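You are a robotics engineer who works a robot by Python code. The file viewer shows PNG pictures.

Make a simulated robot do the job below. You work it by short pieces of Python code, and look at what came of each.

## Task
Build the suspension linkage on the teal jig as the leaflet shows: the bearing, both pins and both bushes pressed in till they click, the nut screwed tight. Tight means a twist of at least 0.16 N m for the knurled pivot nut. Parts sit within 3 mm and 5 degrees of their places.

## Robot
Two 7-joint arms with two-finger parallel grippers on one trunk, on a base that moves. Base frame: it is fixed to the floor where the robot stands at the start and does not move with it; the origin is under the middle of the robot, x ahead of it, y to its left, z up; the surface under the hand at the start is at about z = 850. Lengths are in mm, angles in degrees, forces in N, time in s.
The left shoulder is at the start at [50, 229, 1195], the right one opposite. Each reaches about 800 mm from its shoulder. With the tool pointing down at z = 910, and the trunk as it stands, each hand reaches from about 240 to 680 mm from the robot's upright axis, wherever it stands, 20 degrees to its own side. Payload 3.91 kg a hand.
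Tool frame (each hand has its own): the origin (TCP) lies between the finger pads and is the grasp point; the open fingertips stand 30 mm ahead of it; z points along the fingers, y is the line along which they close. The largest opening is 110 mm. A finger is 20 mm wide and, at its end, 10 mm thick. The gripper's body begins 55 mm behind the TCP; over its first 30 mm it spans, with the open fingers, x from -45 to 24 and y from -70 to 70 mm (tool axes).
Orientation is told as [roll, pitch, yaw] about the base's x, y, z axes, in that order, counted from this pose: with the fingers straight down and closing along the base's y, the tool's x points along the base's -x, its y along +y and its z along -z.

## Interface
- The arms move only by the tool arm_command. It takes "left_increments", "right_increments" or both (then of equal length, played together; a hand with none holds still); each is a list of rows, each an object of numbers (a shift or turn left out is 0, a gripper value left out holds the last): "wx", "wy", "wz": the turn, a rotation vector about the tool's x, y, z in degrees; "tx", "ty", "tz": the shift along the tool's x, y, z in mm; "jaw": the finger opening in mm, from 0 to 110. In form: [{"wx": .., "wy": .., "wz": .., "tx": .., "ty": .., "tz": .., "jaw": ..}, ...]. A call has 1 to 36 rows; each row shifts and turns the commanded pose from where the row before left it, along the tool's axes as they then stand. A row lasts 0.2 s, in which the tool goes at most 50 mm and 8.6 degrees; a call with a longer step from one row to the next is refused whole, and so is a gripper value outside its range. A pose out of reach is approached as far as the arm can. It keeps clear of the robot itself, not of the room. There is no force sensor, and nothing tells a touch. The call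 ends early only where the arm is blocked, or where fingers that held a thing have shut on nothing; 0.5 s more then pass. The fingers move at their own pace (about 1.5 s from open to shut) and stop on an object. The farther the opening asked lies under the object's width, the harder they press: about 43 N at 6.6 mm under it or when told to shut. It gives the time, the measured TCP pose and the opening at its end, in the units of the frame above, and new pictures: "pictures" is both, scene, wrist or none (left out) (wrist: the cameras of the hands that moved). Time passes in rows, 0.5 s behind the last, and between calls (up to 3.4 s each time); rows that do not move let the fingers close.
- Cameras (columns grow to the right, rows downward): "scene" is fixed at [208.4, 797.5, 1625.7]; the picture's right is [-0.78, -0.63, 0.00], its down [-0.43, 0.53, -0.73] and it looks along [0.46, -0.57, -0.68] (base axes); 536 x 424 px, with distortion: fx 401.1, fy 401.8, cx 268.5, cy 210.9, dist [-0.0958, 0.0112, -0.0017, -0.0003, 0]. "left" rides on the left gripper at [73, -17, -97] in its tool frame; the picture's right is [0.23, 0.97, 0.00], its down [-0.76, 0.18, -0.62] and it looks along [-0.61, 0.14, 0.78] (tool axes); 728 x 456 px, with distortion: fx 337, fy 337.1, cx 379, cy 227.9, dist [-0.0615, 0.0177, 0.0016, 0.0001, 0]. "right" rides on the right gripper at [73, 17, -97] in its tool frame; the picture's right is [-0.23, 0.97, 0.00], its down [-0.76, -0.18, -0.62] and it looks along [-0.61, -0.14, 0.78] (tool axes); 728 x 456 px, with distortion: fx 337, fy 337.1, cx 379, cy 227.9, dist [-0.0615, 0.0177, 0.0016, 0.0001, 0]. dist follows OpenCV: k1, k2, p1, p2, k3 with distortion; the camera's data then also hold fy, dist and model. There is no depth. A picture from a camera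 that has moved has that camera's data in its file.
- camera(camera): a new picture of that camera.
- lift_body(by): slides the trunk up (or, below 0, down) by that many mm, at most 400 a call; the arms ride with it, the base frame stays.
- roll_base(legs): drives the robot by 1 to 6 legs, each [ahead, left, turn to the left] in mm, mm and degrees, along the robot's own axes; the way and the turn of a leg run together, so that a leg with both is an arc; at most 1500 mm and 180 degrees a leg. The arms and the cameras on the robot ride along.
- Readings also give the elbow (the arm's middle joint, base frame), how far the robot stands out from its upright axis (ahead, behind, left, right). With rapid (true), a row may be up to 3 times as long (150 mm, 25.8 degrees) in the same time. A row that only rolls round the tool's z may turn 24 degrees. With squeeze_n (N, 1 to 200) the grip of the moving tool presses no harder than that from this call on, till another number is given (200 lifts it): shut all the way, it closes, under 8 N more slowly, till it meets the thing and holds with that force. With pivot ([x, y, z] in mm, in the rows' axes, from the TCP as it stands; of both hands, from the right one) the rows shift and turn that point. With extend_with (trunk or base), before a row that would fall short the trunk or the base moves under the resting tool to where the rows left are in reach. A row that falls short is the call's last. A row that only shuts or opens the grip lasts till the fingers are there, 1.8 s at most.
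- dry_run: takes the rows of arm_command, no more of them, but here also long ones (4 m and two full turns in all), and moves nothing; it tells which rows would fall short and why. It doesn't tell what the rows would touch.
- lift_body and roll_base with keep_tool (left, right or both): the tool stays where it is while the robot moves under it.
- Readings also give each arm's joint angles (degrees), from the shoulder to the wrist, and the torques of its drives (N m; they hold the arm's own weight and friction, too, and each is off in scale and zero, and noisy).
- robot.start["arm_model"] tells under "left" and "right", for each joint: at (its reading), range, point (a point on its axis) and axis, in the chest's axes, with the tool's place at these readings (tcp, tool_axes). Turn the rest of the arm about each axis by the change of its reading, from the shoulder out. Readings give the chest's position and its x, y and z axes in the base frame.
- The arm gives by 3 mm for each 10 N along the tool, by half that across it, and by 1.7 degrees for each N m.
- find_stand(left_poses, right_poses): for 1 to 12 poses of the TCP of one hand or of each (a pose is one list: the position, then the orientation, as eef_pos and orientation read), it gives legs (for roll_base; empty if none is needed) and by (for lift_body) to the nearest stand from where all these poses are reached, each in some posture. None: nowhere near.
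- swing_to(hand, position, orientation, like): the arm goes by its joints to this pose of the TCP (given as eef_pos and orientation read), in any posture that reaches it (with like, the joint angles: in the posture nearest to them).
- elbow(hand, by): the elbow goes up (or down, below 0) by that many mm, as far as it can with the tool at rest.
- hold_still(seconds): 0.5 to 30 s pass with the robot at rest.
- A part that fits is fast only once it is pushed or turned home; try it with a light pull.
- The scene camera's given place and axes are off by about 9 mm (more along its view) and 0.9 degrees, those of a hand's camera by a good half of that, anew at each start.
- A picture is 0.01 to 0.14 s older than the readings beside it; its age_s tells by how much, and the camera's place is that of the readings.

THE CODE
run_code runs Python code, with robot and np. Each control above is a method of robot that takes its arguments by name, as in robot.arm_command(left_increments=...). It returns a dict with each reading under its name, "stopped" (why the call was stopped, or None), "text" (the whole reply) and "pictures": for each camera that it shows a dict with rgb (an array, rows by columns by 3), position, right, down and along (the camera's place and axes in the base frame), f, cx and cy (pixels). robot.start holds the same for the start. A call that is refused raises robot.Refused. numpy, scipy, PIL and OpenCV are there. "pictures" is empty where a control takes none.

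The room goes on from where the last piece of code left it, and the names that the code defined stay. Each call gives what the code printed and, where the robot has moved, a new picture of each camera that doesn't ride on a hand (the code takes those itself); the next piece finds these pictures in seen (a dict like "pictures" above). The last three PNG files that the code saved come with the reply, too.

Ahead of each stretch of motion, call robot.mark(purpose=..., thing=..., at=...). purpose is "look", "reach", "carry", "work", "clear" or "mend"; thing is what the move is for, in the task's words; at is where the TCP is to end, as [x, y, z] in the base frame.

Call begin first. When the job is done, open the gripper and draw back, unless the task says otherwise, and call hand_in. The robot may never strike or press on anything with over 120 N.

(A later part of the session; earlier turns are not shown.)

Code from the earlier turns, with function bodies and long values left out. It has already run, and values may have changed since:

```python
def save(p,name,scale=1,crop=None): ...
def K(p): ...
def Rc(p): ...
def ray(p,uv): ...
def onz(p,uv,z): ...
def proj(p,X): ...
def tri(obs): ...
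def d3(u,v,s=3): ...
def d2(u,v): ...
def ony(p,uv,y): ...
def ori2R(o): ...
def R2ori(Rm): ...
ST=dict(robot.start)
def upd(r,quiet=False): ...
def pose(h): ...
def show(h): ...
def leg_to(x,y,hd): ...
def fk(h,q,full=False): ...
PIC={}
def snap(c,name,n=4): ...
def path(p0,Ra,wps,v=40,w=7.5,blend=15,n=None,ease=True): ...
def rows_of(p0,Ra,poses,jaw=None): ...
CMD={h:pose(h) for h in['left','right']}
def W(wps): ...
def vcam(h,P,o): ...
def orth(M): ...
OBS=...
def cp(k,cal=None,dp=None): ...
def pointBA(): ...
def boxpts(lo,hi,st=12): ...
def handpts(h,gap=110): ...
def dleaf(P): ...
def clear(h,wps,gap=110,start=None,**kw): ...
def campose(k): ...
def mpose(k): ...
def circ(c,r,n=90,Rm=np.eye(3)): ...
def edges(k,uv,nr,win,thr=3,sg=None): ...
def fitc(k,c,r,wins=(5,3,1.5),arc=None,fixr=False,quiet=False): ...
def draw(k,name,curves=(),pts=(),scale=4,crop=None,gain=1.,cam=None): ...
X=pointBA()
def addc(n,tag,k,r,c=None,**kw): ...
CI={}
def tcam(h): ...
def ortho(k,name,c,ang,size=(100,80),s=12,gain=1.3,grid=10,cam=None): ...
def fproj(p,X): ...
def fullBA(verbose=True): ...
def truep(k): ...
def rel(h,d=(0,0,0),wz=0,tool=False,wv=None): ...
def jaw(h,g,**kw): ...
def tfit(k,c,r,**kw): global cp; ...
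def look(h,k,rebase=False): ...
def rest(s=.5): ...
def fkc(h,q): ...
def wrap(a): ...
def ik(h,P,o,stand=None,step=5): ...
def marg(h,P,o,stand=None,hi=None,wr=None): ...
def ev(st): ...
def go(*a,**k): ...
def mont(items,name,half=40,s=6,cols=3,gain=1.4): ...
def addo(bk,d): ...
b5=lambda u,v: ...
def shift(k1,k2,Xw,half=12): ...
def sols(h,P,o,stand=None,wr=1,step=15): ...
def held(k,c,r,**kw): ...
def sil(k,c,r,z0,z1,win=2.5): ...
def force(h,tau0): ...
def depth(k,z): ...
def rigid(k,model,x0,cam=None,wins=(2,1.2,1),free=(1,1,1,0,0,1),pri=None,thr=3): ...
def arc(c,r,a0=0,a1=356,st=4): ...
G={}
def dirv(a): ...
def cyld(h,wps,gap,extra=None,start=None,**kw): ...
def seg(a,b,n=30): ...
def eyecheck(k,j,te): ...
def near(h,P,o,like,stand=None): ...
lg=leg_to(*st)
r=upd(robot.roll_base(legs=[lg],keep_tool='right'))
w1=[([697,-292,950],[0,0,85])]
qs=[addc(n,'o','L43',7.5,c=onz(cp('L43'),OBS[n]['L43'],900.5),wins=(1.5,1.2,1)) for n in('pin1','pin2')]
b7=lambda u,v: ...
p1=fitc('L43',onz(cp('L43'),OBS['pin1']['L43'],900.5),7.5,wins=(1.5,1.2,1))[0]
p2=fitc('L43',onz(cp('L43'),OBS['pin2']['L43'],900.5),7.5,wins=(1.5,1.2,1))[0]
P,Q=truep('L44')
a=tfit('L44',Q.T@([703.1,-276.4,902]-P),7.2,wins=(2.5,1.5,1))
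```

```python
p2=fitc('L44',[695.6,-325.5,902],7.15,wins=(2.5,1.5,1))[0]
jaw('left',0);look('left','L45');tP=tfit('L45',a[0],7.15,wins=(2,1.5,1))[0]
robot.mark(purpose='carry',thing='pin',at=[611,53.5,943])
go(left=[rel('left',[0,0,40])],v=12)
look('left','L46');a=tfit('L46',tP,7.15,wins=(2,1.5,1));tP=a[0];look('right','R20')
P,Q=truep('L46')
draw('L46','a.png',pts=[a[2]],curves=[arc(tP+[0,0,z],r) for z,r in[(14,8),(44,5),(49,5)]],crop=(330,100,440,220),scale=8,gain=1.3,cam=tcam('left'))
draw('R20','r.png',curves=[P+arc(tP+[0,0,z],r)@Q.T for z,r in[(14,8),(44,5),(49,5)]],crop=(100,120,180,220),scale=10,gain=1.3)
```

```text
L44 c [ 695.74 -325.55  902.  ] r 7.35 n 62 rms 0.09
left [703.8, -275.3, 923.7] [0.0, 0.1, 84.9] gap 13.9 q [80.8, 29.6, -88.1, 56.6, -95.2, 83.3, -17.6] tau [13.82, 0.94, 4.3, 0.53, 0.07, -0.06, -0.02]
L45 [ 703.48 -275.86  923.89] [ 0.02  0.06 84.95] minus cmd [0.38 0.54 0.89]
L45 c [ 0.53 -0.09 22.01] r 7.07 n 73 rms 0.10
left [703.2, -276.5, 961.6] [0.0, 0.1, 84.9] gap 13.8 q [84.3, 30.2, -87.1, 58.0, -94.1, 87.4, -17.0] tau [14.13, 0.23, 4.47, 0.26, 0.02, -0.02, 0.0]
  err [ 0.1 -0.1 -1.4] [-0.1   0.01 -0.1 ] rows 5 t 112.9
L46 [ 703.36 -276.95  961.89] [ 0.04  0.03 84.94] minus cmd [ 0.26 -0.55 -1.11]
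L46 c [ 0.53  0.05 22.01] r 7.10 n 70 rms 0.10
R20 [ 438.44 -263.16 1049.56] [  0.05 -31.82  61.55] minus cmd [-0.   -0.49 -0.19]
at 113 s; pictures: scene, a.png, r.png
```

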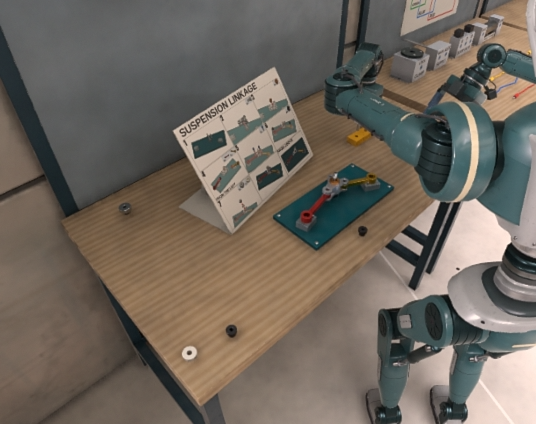

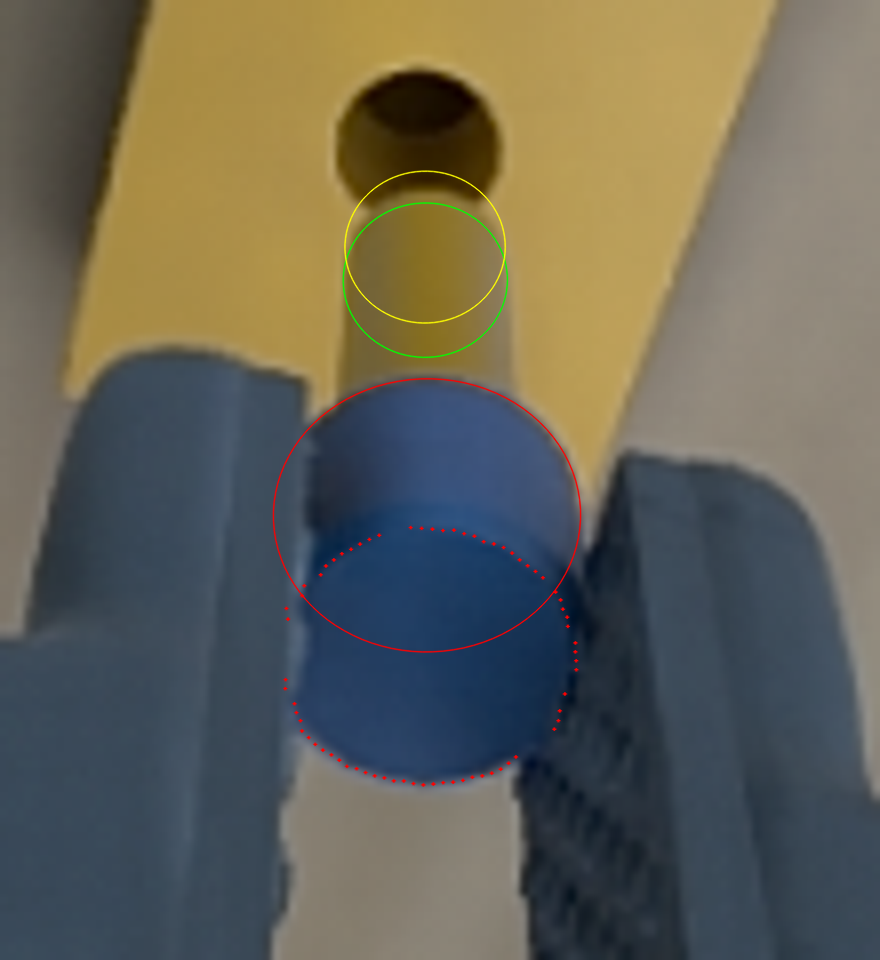

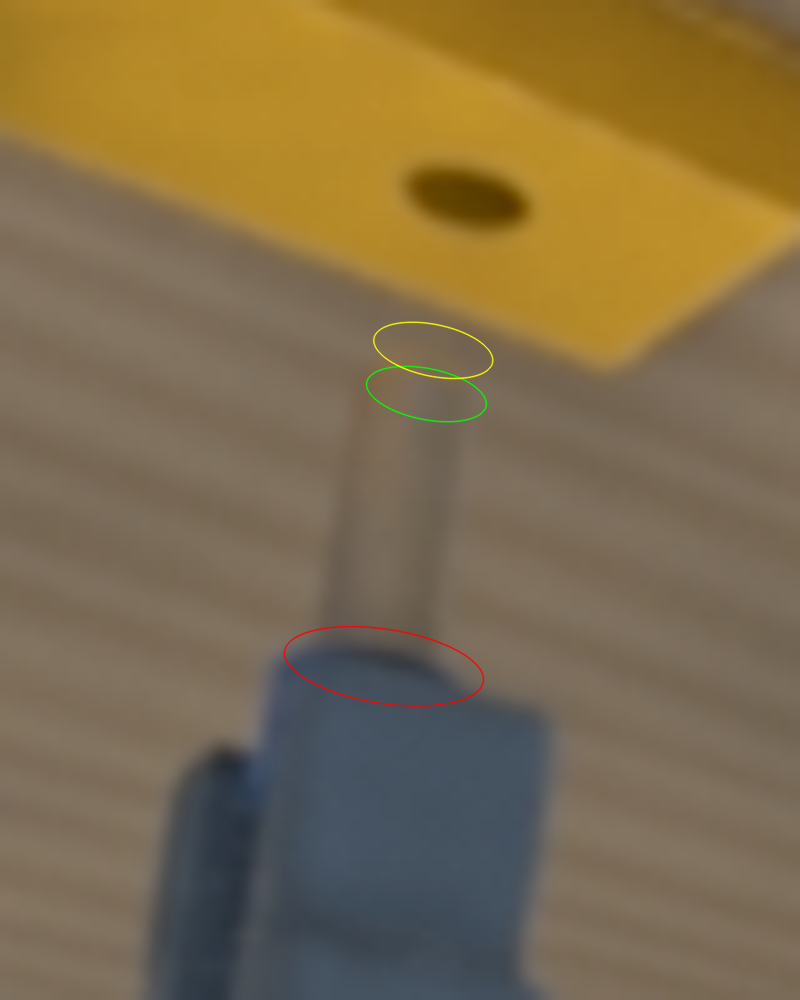

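```python
PN=np.concatenate([arc([.5,0,z],5,st=30) for z in(40,50,60,70.5)])
g=np.array([611.1,53.4+.5,981.5])
w1=[([690,-150,990],[0,0,85]),([665,50,998],[0,0,85]),(g+[4,0,10],[0,0,85]),(g,[0,0,85])]
clear('left',w1,gap=16,blend=10);cyld('left',w1,16,PN,blend=10);go(left=w1+[(g-[0,0,50],[0,0,85])],dry=True)
go(left=w1,blend=10);rest();print(ST['left_elbow'])
def pinview(k,j,ro):
    look('left',k);P,Q=truep(k);t=Q.T@(X[j]-P)
    ho=tfit(k,t,ro,wins=(3,1.5,1),arc=(-110,80));h=tfit(k,ho[0],6.2,wins=(1.2,1,1),arc=(-100,70),fixr=True);a=tfit(k,tP,7.1,wins=(1.5,1,1));tip=tfit(k,tP+[0,0,47],5,wins=(1.5,1,1),arc=(-90,60),fixr=True)
    draw(k,'a.png',pts=[ho[2],h[2],a[2],tip[2]],crop=(335,90,435,210),scale=9,gain=1.2,cam=tcam('left'));d=ho[0]-tP;d[2]=0;print('need',Q@d);return Q@d
need=pinview('L47','jR',13.2)
```

```text
leaflet 97 other hand 111 zmin 933.6
{'post': 27.9, 'hub': 15.4, 'R': 3.5, 'Y': 49.1, 'D': 31.1, 'bush1': 129.4, 'redB': 89.9, 'yelB': 115.0, 'pin1': 0.0, 'pin2': 37.5}
13 rows every row is in reach
left [612.1, 53.7, 982.0] [0.0, 0.0, 84.9] gap 13.8 q [78.4, 97.5, -84.2, 131.5, -92.7, 84.7, -10.5] tau [3.08, 3.02, 4.44, 0.3, 0.06, -0.15, 0.03]
  err [ 1.  -0.2  0.5] [ 0.   0.  -0.1] rows 12 t 115.6
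[562.9, 346.6, 1198.2]
L47 [612.64  53.68 981.94] [ 0.04  0.07 84.96] minus cmd [ 1.54 -0.22  0.44]
L47 c [-0.44  1.49 74.94] r 13.40 n 45 rms 0.13
L47 c [-0.63  1.54 74.94] r 6.20 n 31 rms 0.18
L47 c [ 0.71 -0.04 22.01] r 6.95 n 72 rms 0.08
L47 c [ 0.23  0.18 69.01] r 5.00 n 36 rms 0.06
need [-1.36  1.1  -0.  ]
at 116 s; pictures: scene, a.png
```

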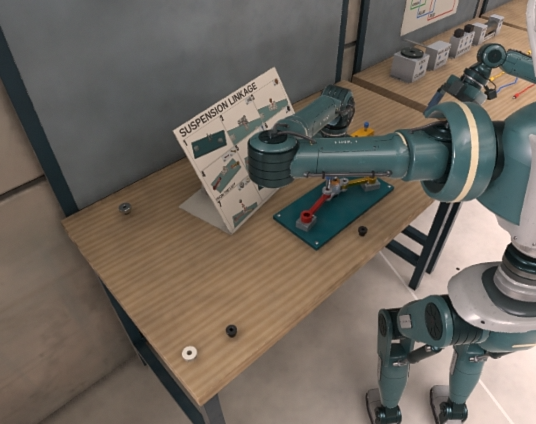

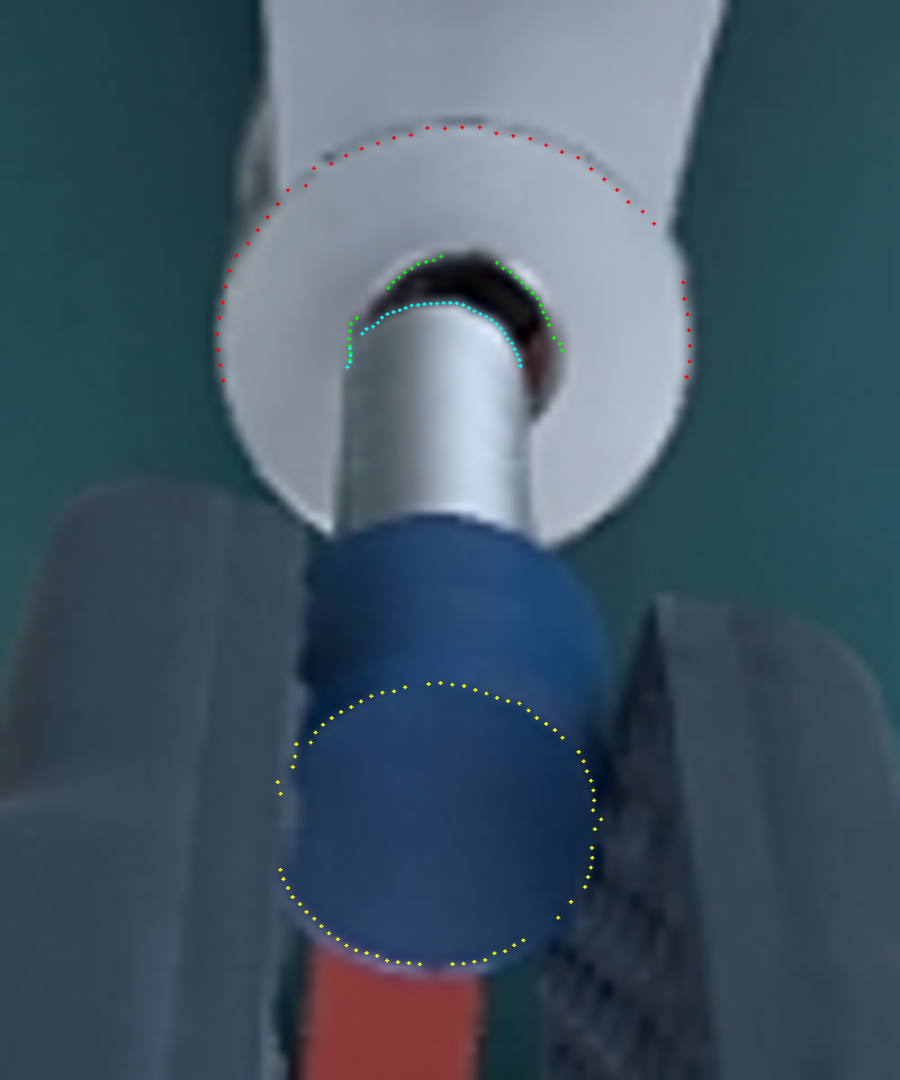

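```python
tP=np.array([.42,.1,22.01])
go(left=[rel('left',[-1.25,.9,-2.5])],n=2);rest()
need=pinview('L48','jR',13.2)
```

```text
left [610.8, 53.9, 978.3] [0.0, 0.1, 84.9] gap 13.8 q [78.0, 97.7, -84.6, 131.9, -93.1, 84.0, -10.4] tau [2.73, 3.02, 4.54, -0.08, 0.06, -0.1, -0.05]
  err [ 0.95 -0.9  -0.7 ] [-0.1   0.01 -0.1 ] rows 2 t 116.9
L48 [610.47  54.65 978.31] [-0.    0.03 84.9 ] minus cmd [ 0.62 -0.15 -0.69]
L48 c [ 0.86 -0.39 71.3 ] r 13.37 n 39 rms 0.10
L48 c [ 1.24 -0.39 71.3 ] r 6.20 n 42 rms 0.07
L48 c [ 0.7  -0.01 22.01] r 6.97 n 73 rms 0.10
L48 c [ 0.22  0.16 69.01] r 5.00 n 38 rms 0.05
need [ 0.45 -0.48  0.  ]
at 117 s; pictures: scene, a.png
```

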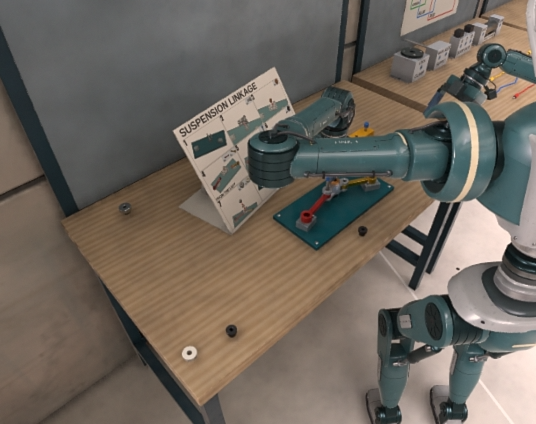

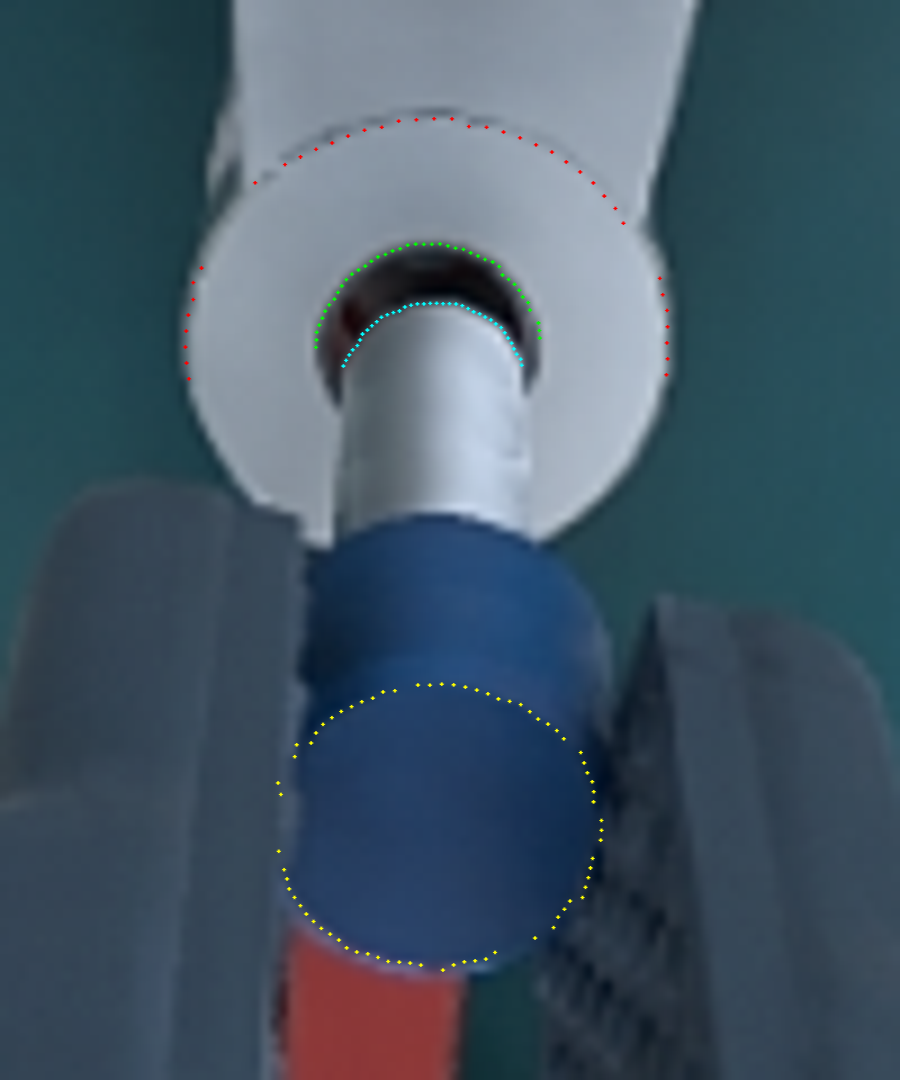

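```python
def feed(h,zend,first=(0,0),step=8,tol=2.2):
    z0=pose(h)[0][2]-CMD[h][0][2];d=np.array(first,float)
    while True:
        dz=min(step,pose(h)[0][2]-zend)
        if dz<.8:return True
        go(**{h:[rel(h,[*d,-.5]),rel(h,[*d,-dz])] if d.any() else [rel(h,[0,0,-dz])]},v=4,blend=0,ease=False);d=d*0
        if pose(h)[0][2]-CMD[h][0][2]-z0>tol:print('lag');return False
tau0=np.array(ST['left_joint torques'])
ok=feed('left',945,(.4,-.55),step=8.5)
print('F',force('left',tau0));need=pinview('L49','jR',13.2);save(look('right','R21'),'r.png',10,(360,170,460,260))
```

```text
left [609.9, 54.7, 971.5] [0.1, 0.0, 84.9] gap 13.8 q [77.0, 97.4, -85.5, 131.7, -94.3, 82.6, -10.1] tau [3.14, 3.01, 4.13, 0.68, 0.0, -0.12, -0.02]
  err [-0.35  0.45  1.  ] [ 0.01  0.1  -0.1 ] rows 3 t 118.5
left [611.1, 55.1, 962.6] [-0.1, 0.0, 84.9] gap 13.8 q [76.1, 97.1, -86.1, 131.3, -95.3, 81.4, -10.1] tau [2.47, 2.91, 3.52, 0.74, 0.05, -0.39, -0.06]
  err [0.85 0.85 0.6 ] [-0.01 -0.1  -0.1 ] rows 3 t 119.4
left [609.0, 52.4, 955.1] [-0.1, 0.1, 84.9] gap 13.8 q [75.1, 96.8, -86.9, 131.3, -96.6, 80.0, -9.7] tau [1.68, 2.46, 2.71, 0.59, 0.11, -0.24, 0.01]
  err [-1.25 -1.85  1.6 ] [-0.11 -0.09 -0.1 ] rows 3 t 120.2
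lag
F [1.58 0.41 6.46]
L49 [609.27  52.58 955.51] [-0.14  0.06 84.9 ] minus cmd [-0.98 -1.67  2.01]
L49 c [ 0.55 -1.21 48.52] r 12.68 n 34 rms 0.12
L49 c [ 0.36 -0.36 48.52] r 6.20 n 23 rms 0.08
L49 c [ 0.36  0.2  22.01] r 7.11 n 56 rms 0.12
L49 c [ 0.12 -0.46 69.01] r 5.00 n 19 rms 0.12
need [ 1.3  -0.24  0.  ]
R21 [ 438.11 -263.06 1049.77] [ -0.03 -31.83  61.56] minus cmd [-0.33 -0.4   0.03]
at 120 s; pictures: scene, a.png, r.png
```

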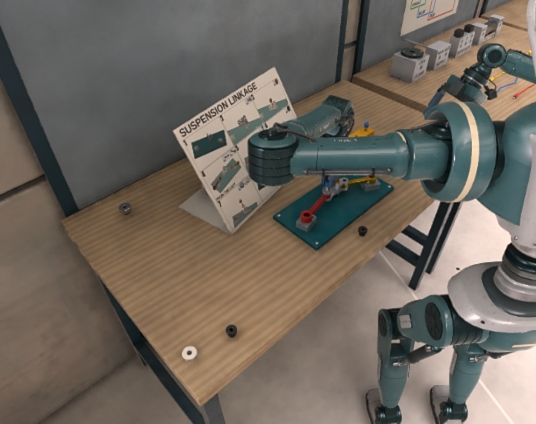

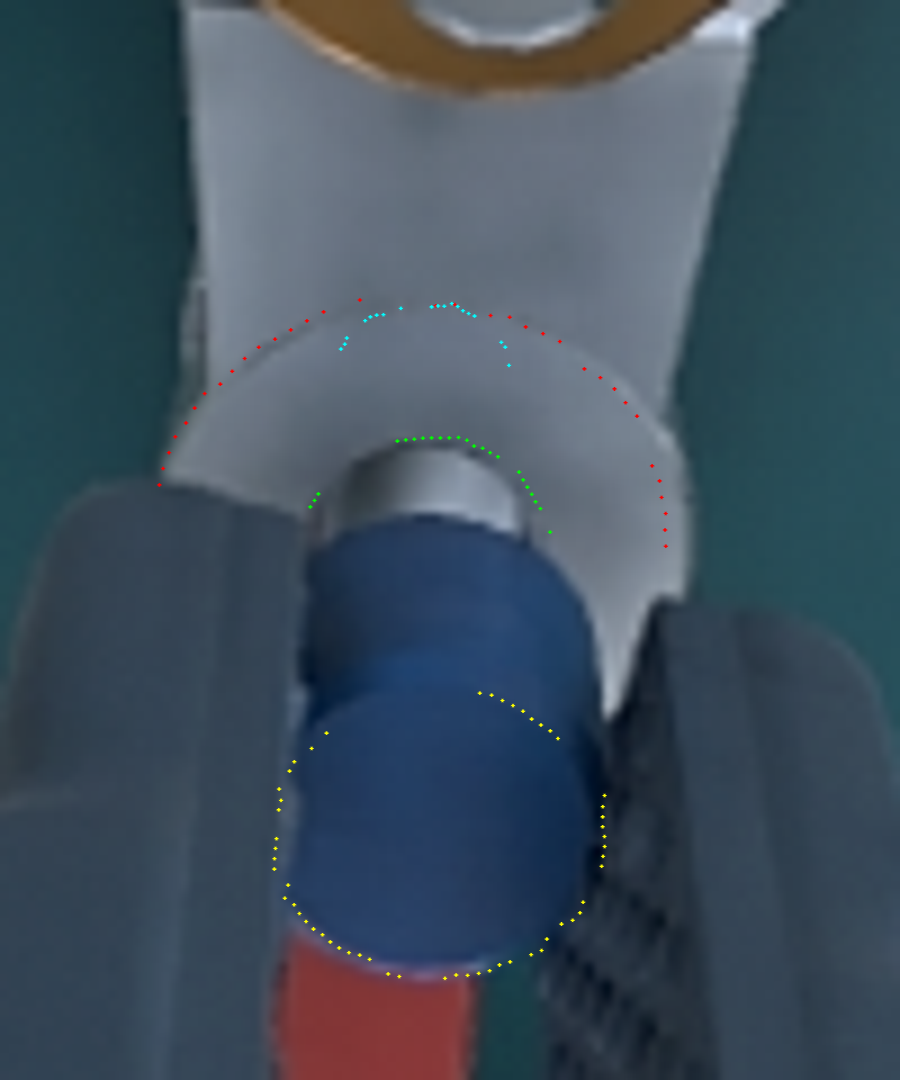

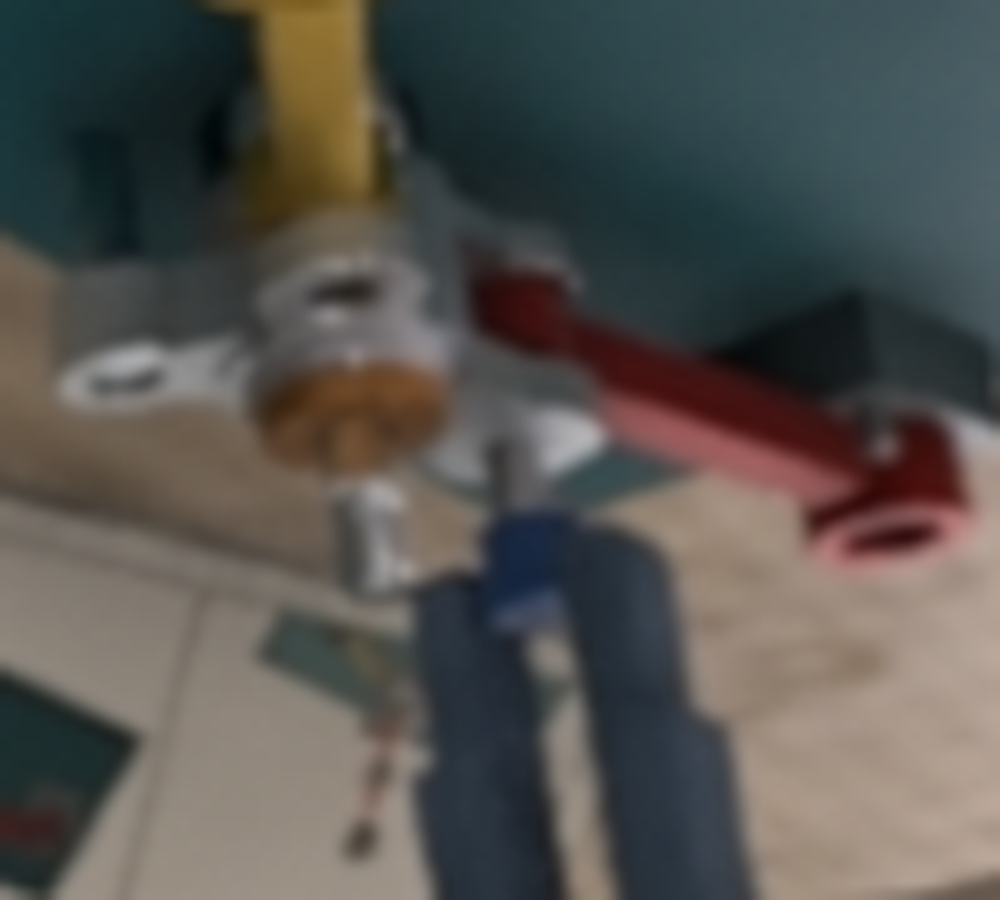

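```python
robot.mark(purpose='work',thing='pin',at=[611,53.5,943])
for i in range(2):
    go(left=[rel('left',[0,0,-6])],v=3,ease=False);print('F',force('left',tau0))
    if pose('left')[0][2]-CMD['left'][0][2]>5:break
need=pinview('L50','jR',13.2);save(PIC['L50'],'a.png',5,(300,0,480,220));save(look('right','R22'),'r.png',10,(360,170,460,260))
```

```text
left [609.5, 53.6, 950.5] [-0.1, 0.0, 84.9] gap 13.9 q [74.5, 96.5, -87.5, 131.1, -97.3, 79.1, -9.5] tau [1.61, 1.55, 2.67, 0.18, 0.14, -0.46, -0.04]
  err [-0.75 -0.65  3.  ] [-0.01 -0.1  -0.1 ] rows 2 t 121.0
F [0.58 2.86 9.26]
left [608.9, 53.1, 945.6] [0.0, 0.1, 84.9] gap 14.4 q [73.9, 96.4, -88.0, 130.8, -97.9, 78.1, -9.6] tau [1.44, 3.25, 2.73, -0.17, 0.01, -0.28, -0.07]
  err [-1.35 -1.15  4.1 ] [-0.1   0.01 -0.1 ] rows 2 t 121.6
F [-0.04 -1.09  6.78]
L50 [609.28  53.05 945.57] [-0.03  0.11 84.93] minus cmd [-0.97 -1.2   4.07]
L50 c [ 1.07 -1.21 38.57] r 11.92 n 29 rms 0.11
L50 c [ 0.6  -1.13 38.57] r 6.20 n 15 rms 0.13
L50 c [-0.18 -0.04 22.01] r 7.07 n 80 rms 0.08
L50 c [ 0.46  0.31 69.01] r 5.00 n 13 rms 0.15
need [ 1.25 -0.77  0.  ]
R22 [ 438.1  -262.87 1049.  ] [  0.02 -31.82  61.53] minus cmd [-0.34 -0.2  -0.74]
at 122 s; pictures: scene, a.png, r.png
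```

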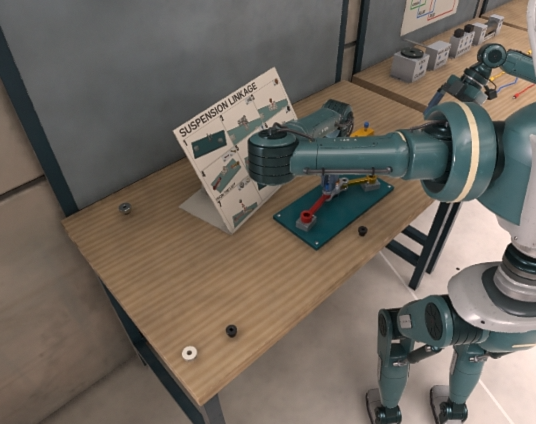

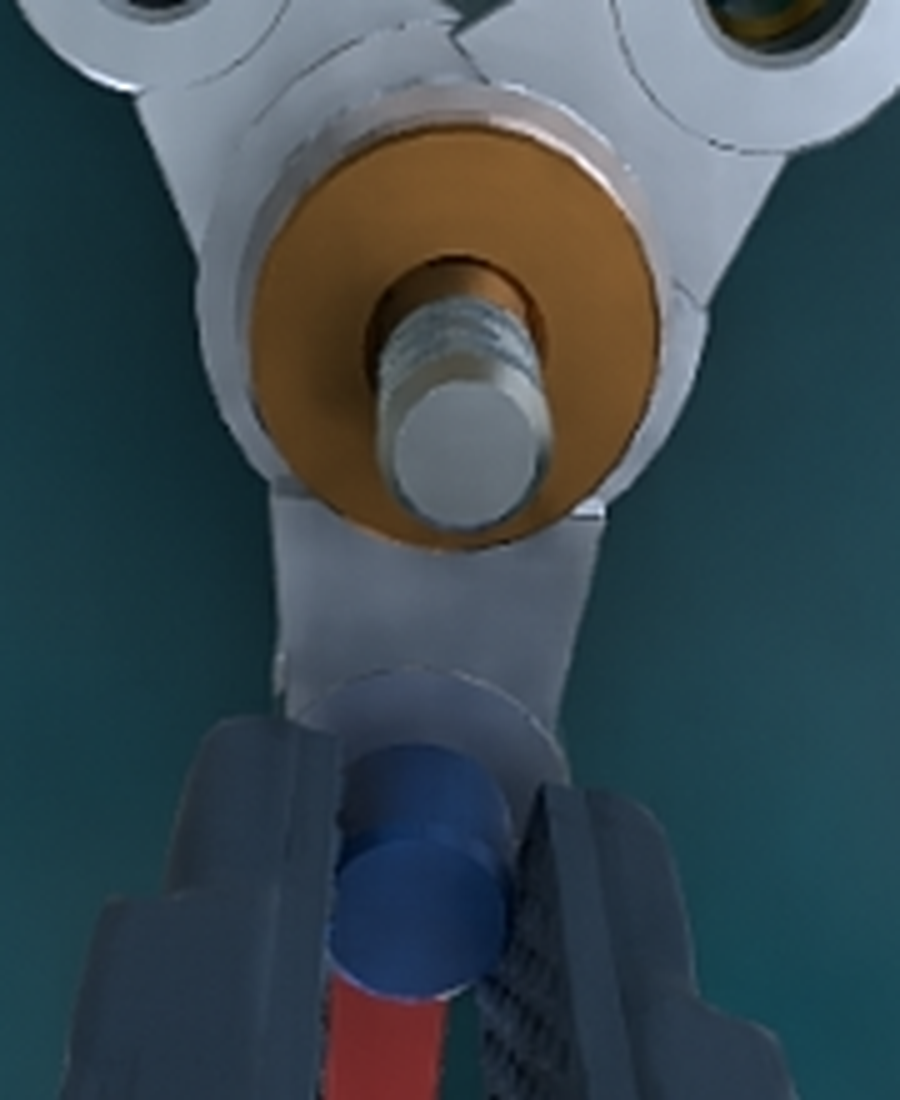

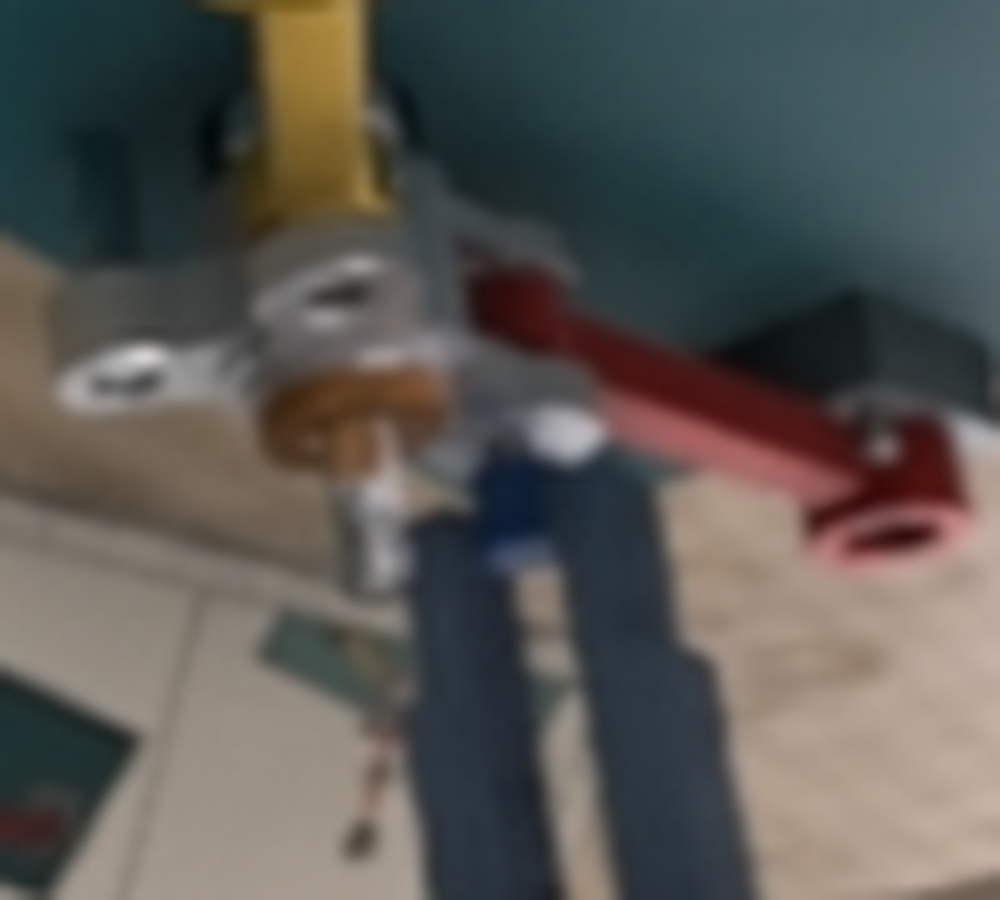

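```python
go(left=[rel('left',[0,0,-10])],v=3,ease=False);print('F',force('left',tau0))
look('left','L51');tfit('L51',tP,7.1,wins=(2,1,1));save(PIC['L51'],'a.png',5,(300,0,480,220));save(look('right','R23'),'r.png',10,(360,170,460,260))
```

```text
left [610.2, 53.2, 940.1] [-0.2, 0.1, 85.0] gap 14.4 q [73.0, 96.2, -88.5, 130.4, -98.9, 76.9, -9.5] tau [-0.9, 0.48, 0.74, -0.87, -0.15, -1.27, -0.02]
  err [-0.05 -1.05  8.6 ] [-0.12 -0.19  0.  ] rows 4 t 122.5
F [-1.73  5.63 22.03]
L51 [610.02  54.07 939.83] [-0.2   0.12 84.99] minus cmd [-0.23 -0.18  8.33]
L51 c [ 0.09  0.11 22.01] r 7.70 n 68 rms 0.12
R23 [ 436.92 -262.48 1049.84] [ -0.04 -31.78  61.69] minus cmd [-1.52  0.19  0.09]
at 123 s; pictures: scene, a.png, r.png
```

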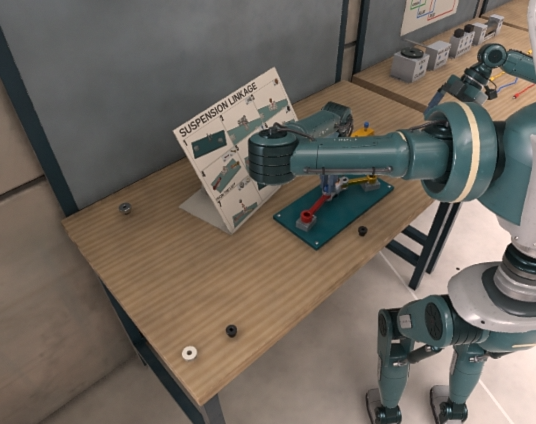

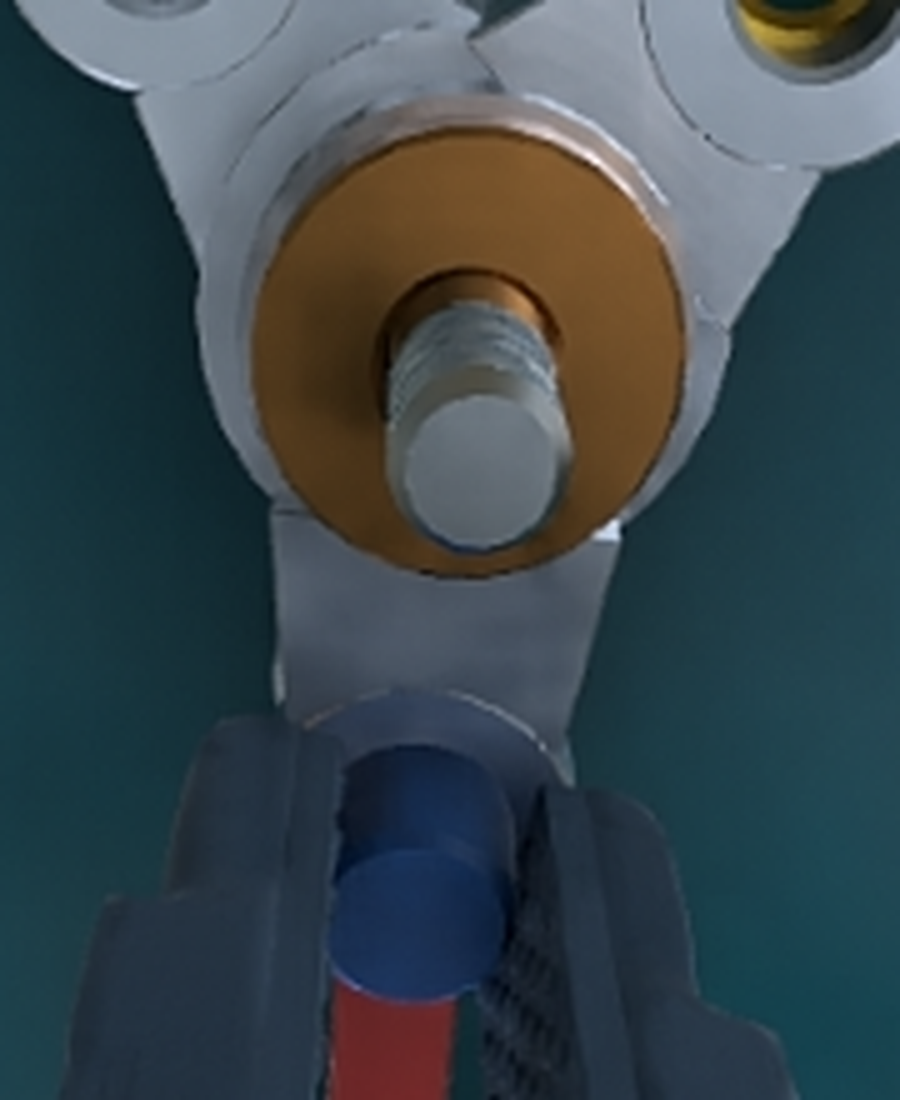

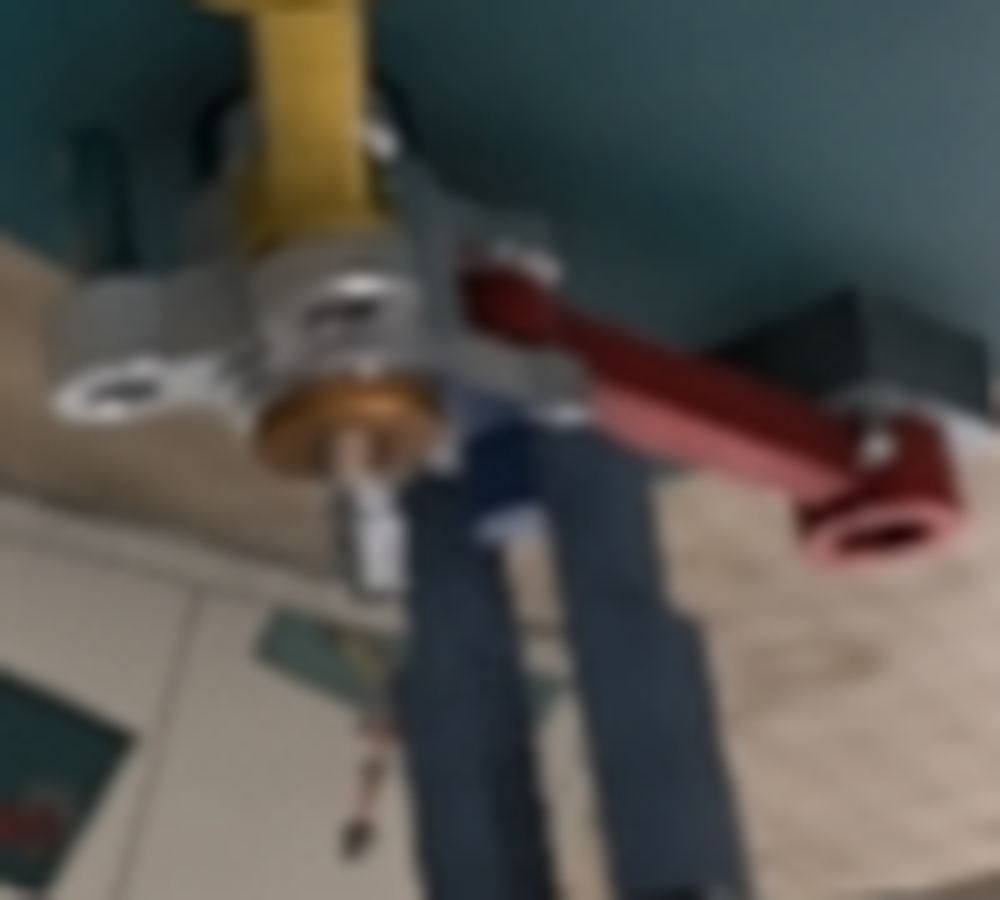

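```python
go(left=[rel('left',[0,0,14.5])],v=4);print('F',force('left',tau0))
look('left','L52');tfit('L52',tP,7.1,wins=(2,1,1));save(PIC['L52'],'a.png',5,(300,0,480,220));save(look('right','R24'),'r.png',10,(360,170,460,260))
```

```text
left [609.6, 54.5, 947.1] [0.1, -0.1, 85.0] gap 14.4 q [73.4, 96.4, -87.5, 130.9, -97.8, 78.4, -9.5] tau [4.05, 3.97, 4.98, 1.02, 0.06, -0.3, -0.02]
  err [-0.65  0.25  1.1 ] [0.11 0.09 0.  ] rows 6 t 123.9
F [ 1.86 -2.02 -5.25]
L52 [609.75  54.28 946.85] [ 0.09 -0.12 84.97] minus cmd [-0.5   0.03  0.85]
L52 c [ 0.23  0.24 22.01] r 7.44 n 46 rms 0.10
R24 [ 438.54 -263.37 1050.35] [  0.04 -31.82  61.64] minus cmd [ 0.1  -0.71  0.6 ]
at 124 s; pictures: scene, a.png, r.png
```

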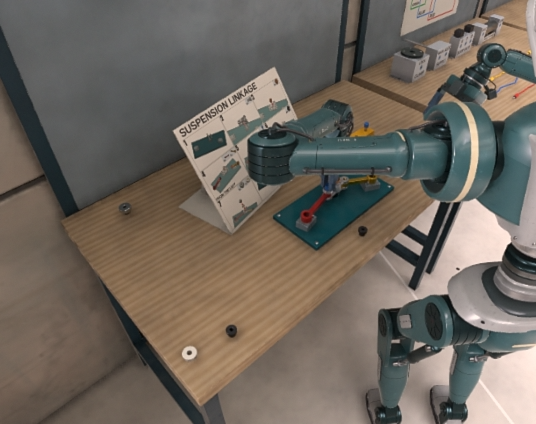

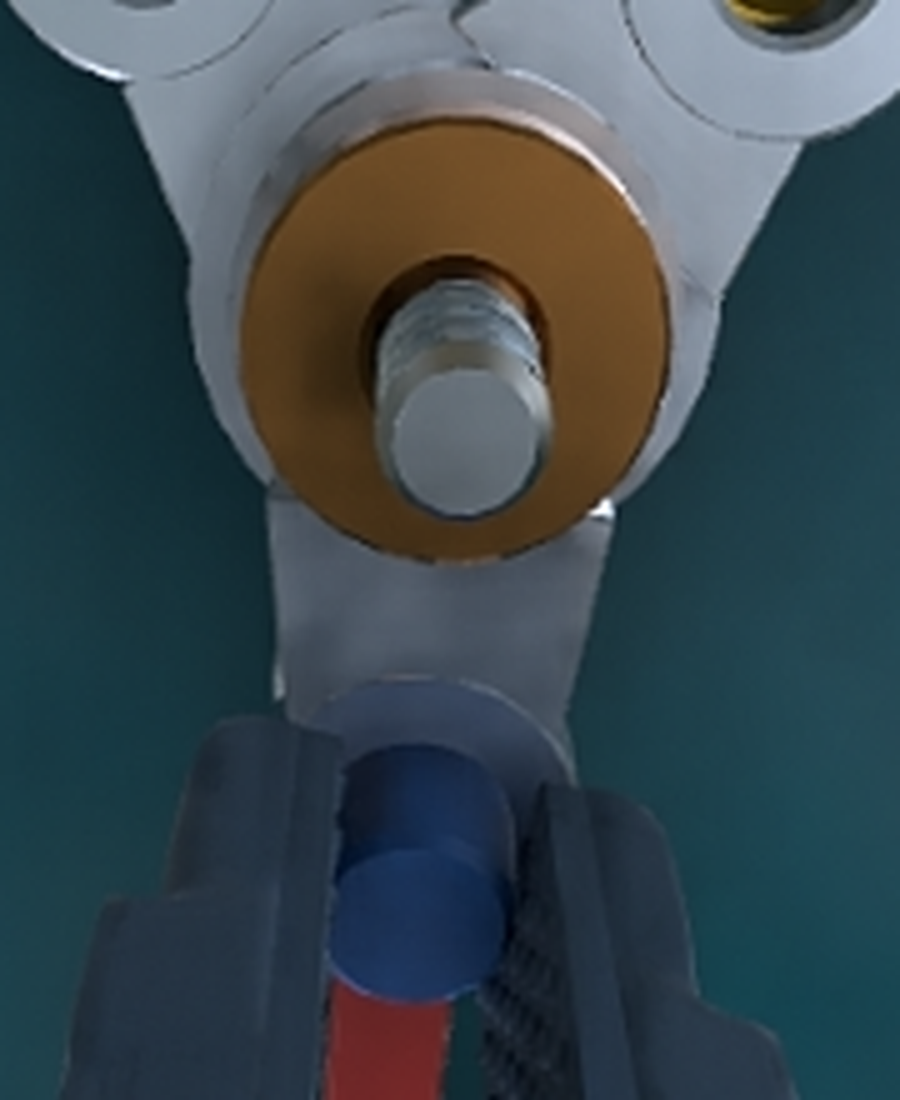

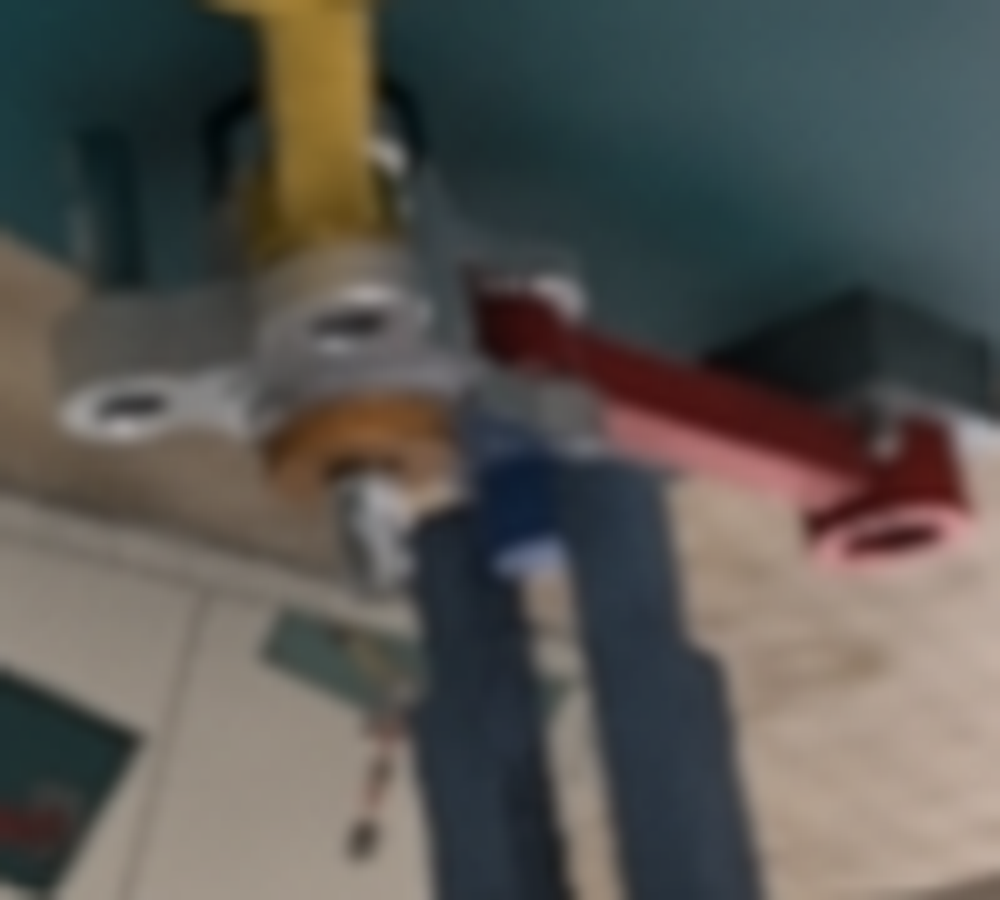

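```python
M2=[arc(*G['Yo'],130,290),arc(*G['Yi'],130,250),arc(*G['Do'],110,230),arc(*G['Ro'],-45,45,2),arc([0,0,-6.2],13.45,-120,60),arc([0,0,-5.6],14,90,220),arc([0,0,-6.2],6.22,-100,60),seg([-14,12.6,0],[-29,11,0]),seg([-14,-12.9,0],[-29,-11.3,0])][:7]
for k,x0 in [('L49',[39,-6.5,48.3,0,0,-9]),('L50',[39,-6.5,38,0,0,-9]),('L51',[39,-6,32.5,0,2,-9]),('L52',[39,-6.5,34.5,0,0,-9])]:
    x,q,T=rigid(k,M2,x0,cam=tcam('left'),wins=(4,3,2),free=(1,1,1,0,0,1))
    x,q,T=rigid(k,M2,x,cam=tcam('left'),wins=(2,1.5,1),free=(1,1,1,1,1,1));print('   R hole',T(G['Ri'][0]))
    if k!='L49':draw(k,k+'.png',pts=[q],curves=[T(arc(G['Ri'][0],8)),T(arc(G['Ri'][0]-[0,0,14],7.1))],crop=(300,0,480,220),scale=5,cam=tcam('left'),gain=1.3)
```

```text
L49 pose [38.48 -6.42 49.12  0.    0.   -9.51] inl 185 / 246 rms 0.29
L49 pose [38.5  -6.48 48.83 -0.28  0.89 -9.53] inl 218 / 234 rms 0.23
   R hole [-0.19 -0.32 49.34]
L50 pose [ 38.38  -6.46  38.46   0.     0.   -10.13] inl 179 / 250 rms 0.27
L50 pose [38.46 -6.53 38.2   0.16  1.1  -9.91] inl 225 / 231 rms 0.20
   R hole [-0.19 -0.12 38.85]
L51 pose [39.01 -6.06 31.87  0.    2.   -8.49] inl 122 / 241 rms 0.29
L51 pose [38.89 -5.96 32.09 -1.08  3.64 -9.08] inl 193 / 219 rms 0.27
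   R hole [ 0.21 -0.12 34.48]
L52 pose [ 39.75  -6.67  32.99   0.     0.   -10.76] inl 131 / 227 rms 0.25
L52 pose [ 39.76  -6.97  32.67  -0.29   3.05 -10.61] inl 200 / 228 rms 0.23
   R hole [ 1.23 -0.09 34.66]
at 124 s; pictures: L50.png, L51.png, L52.png
```

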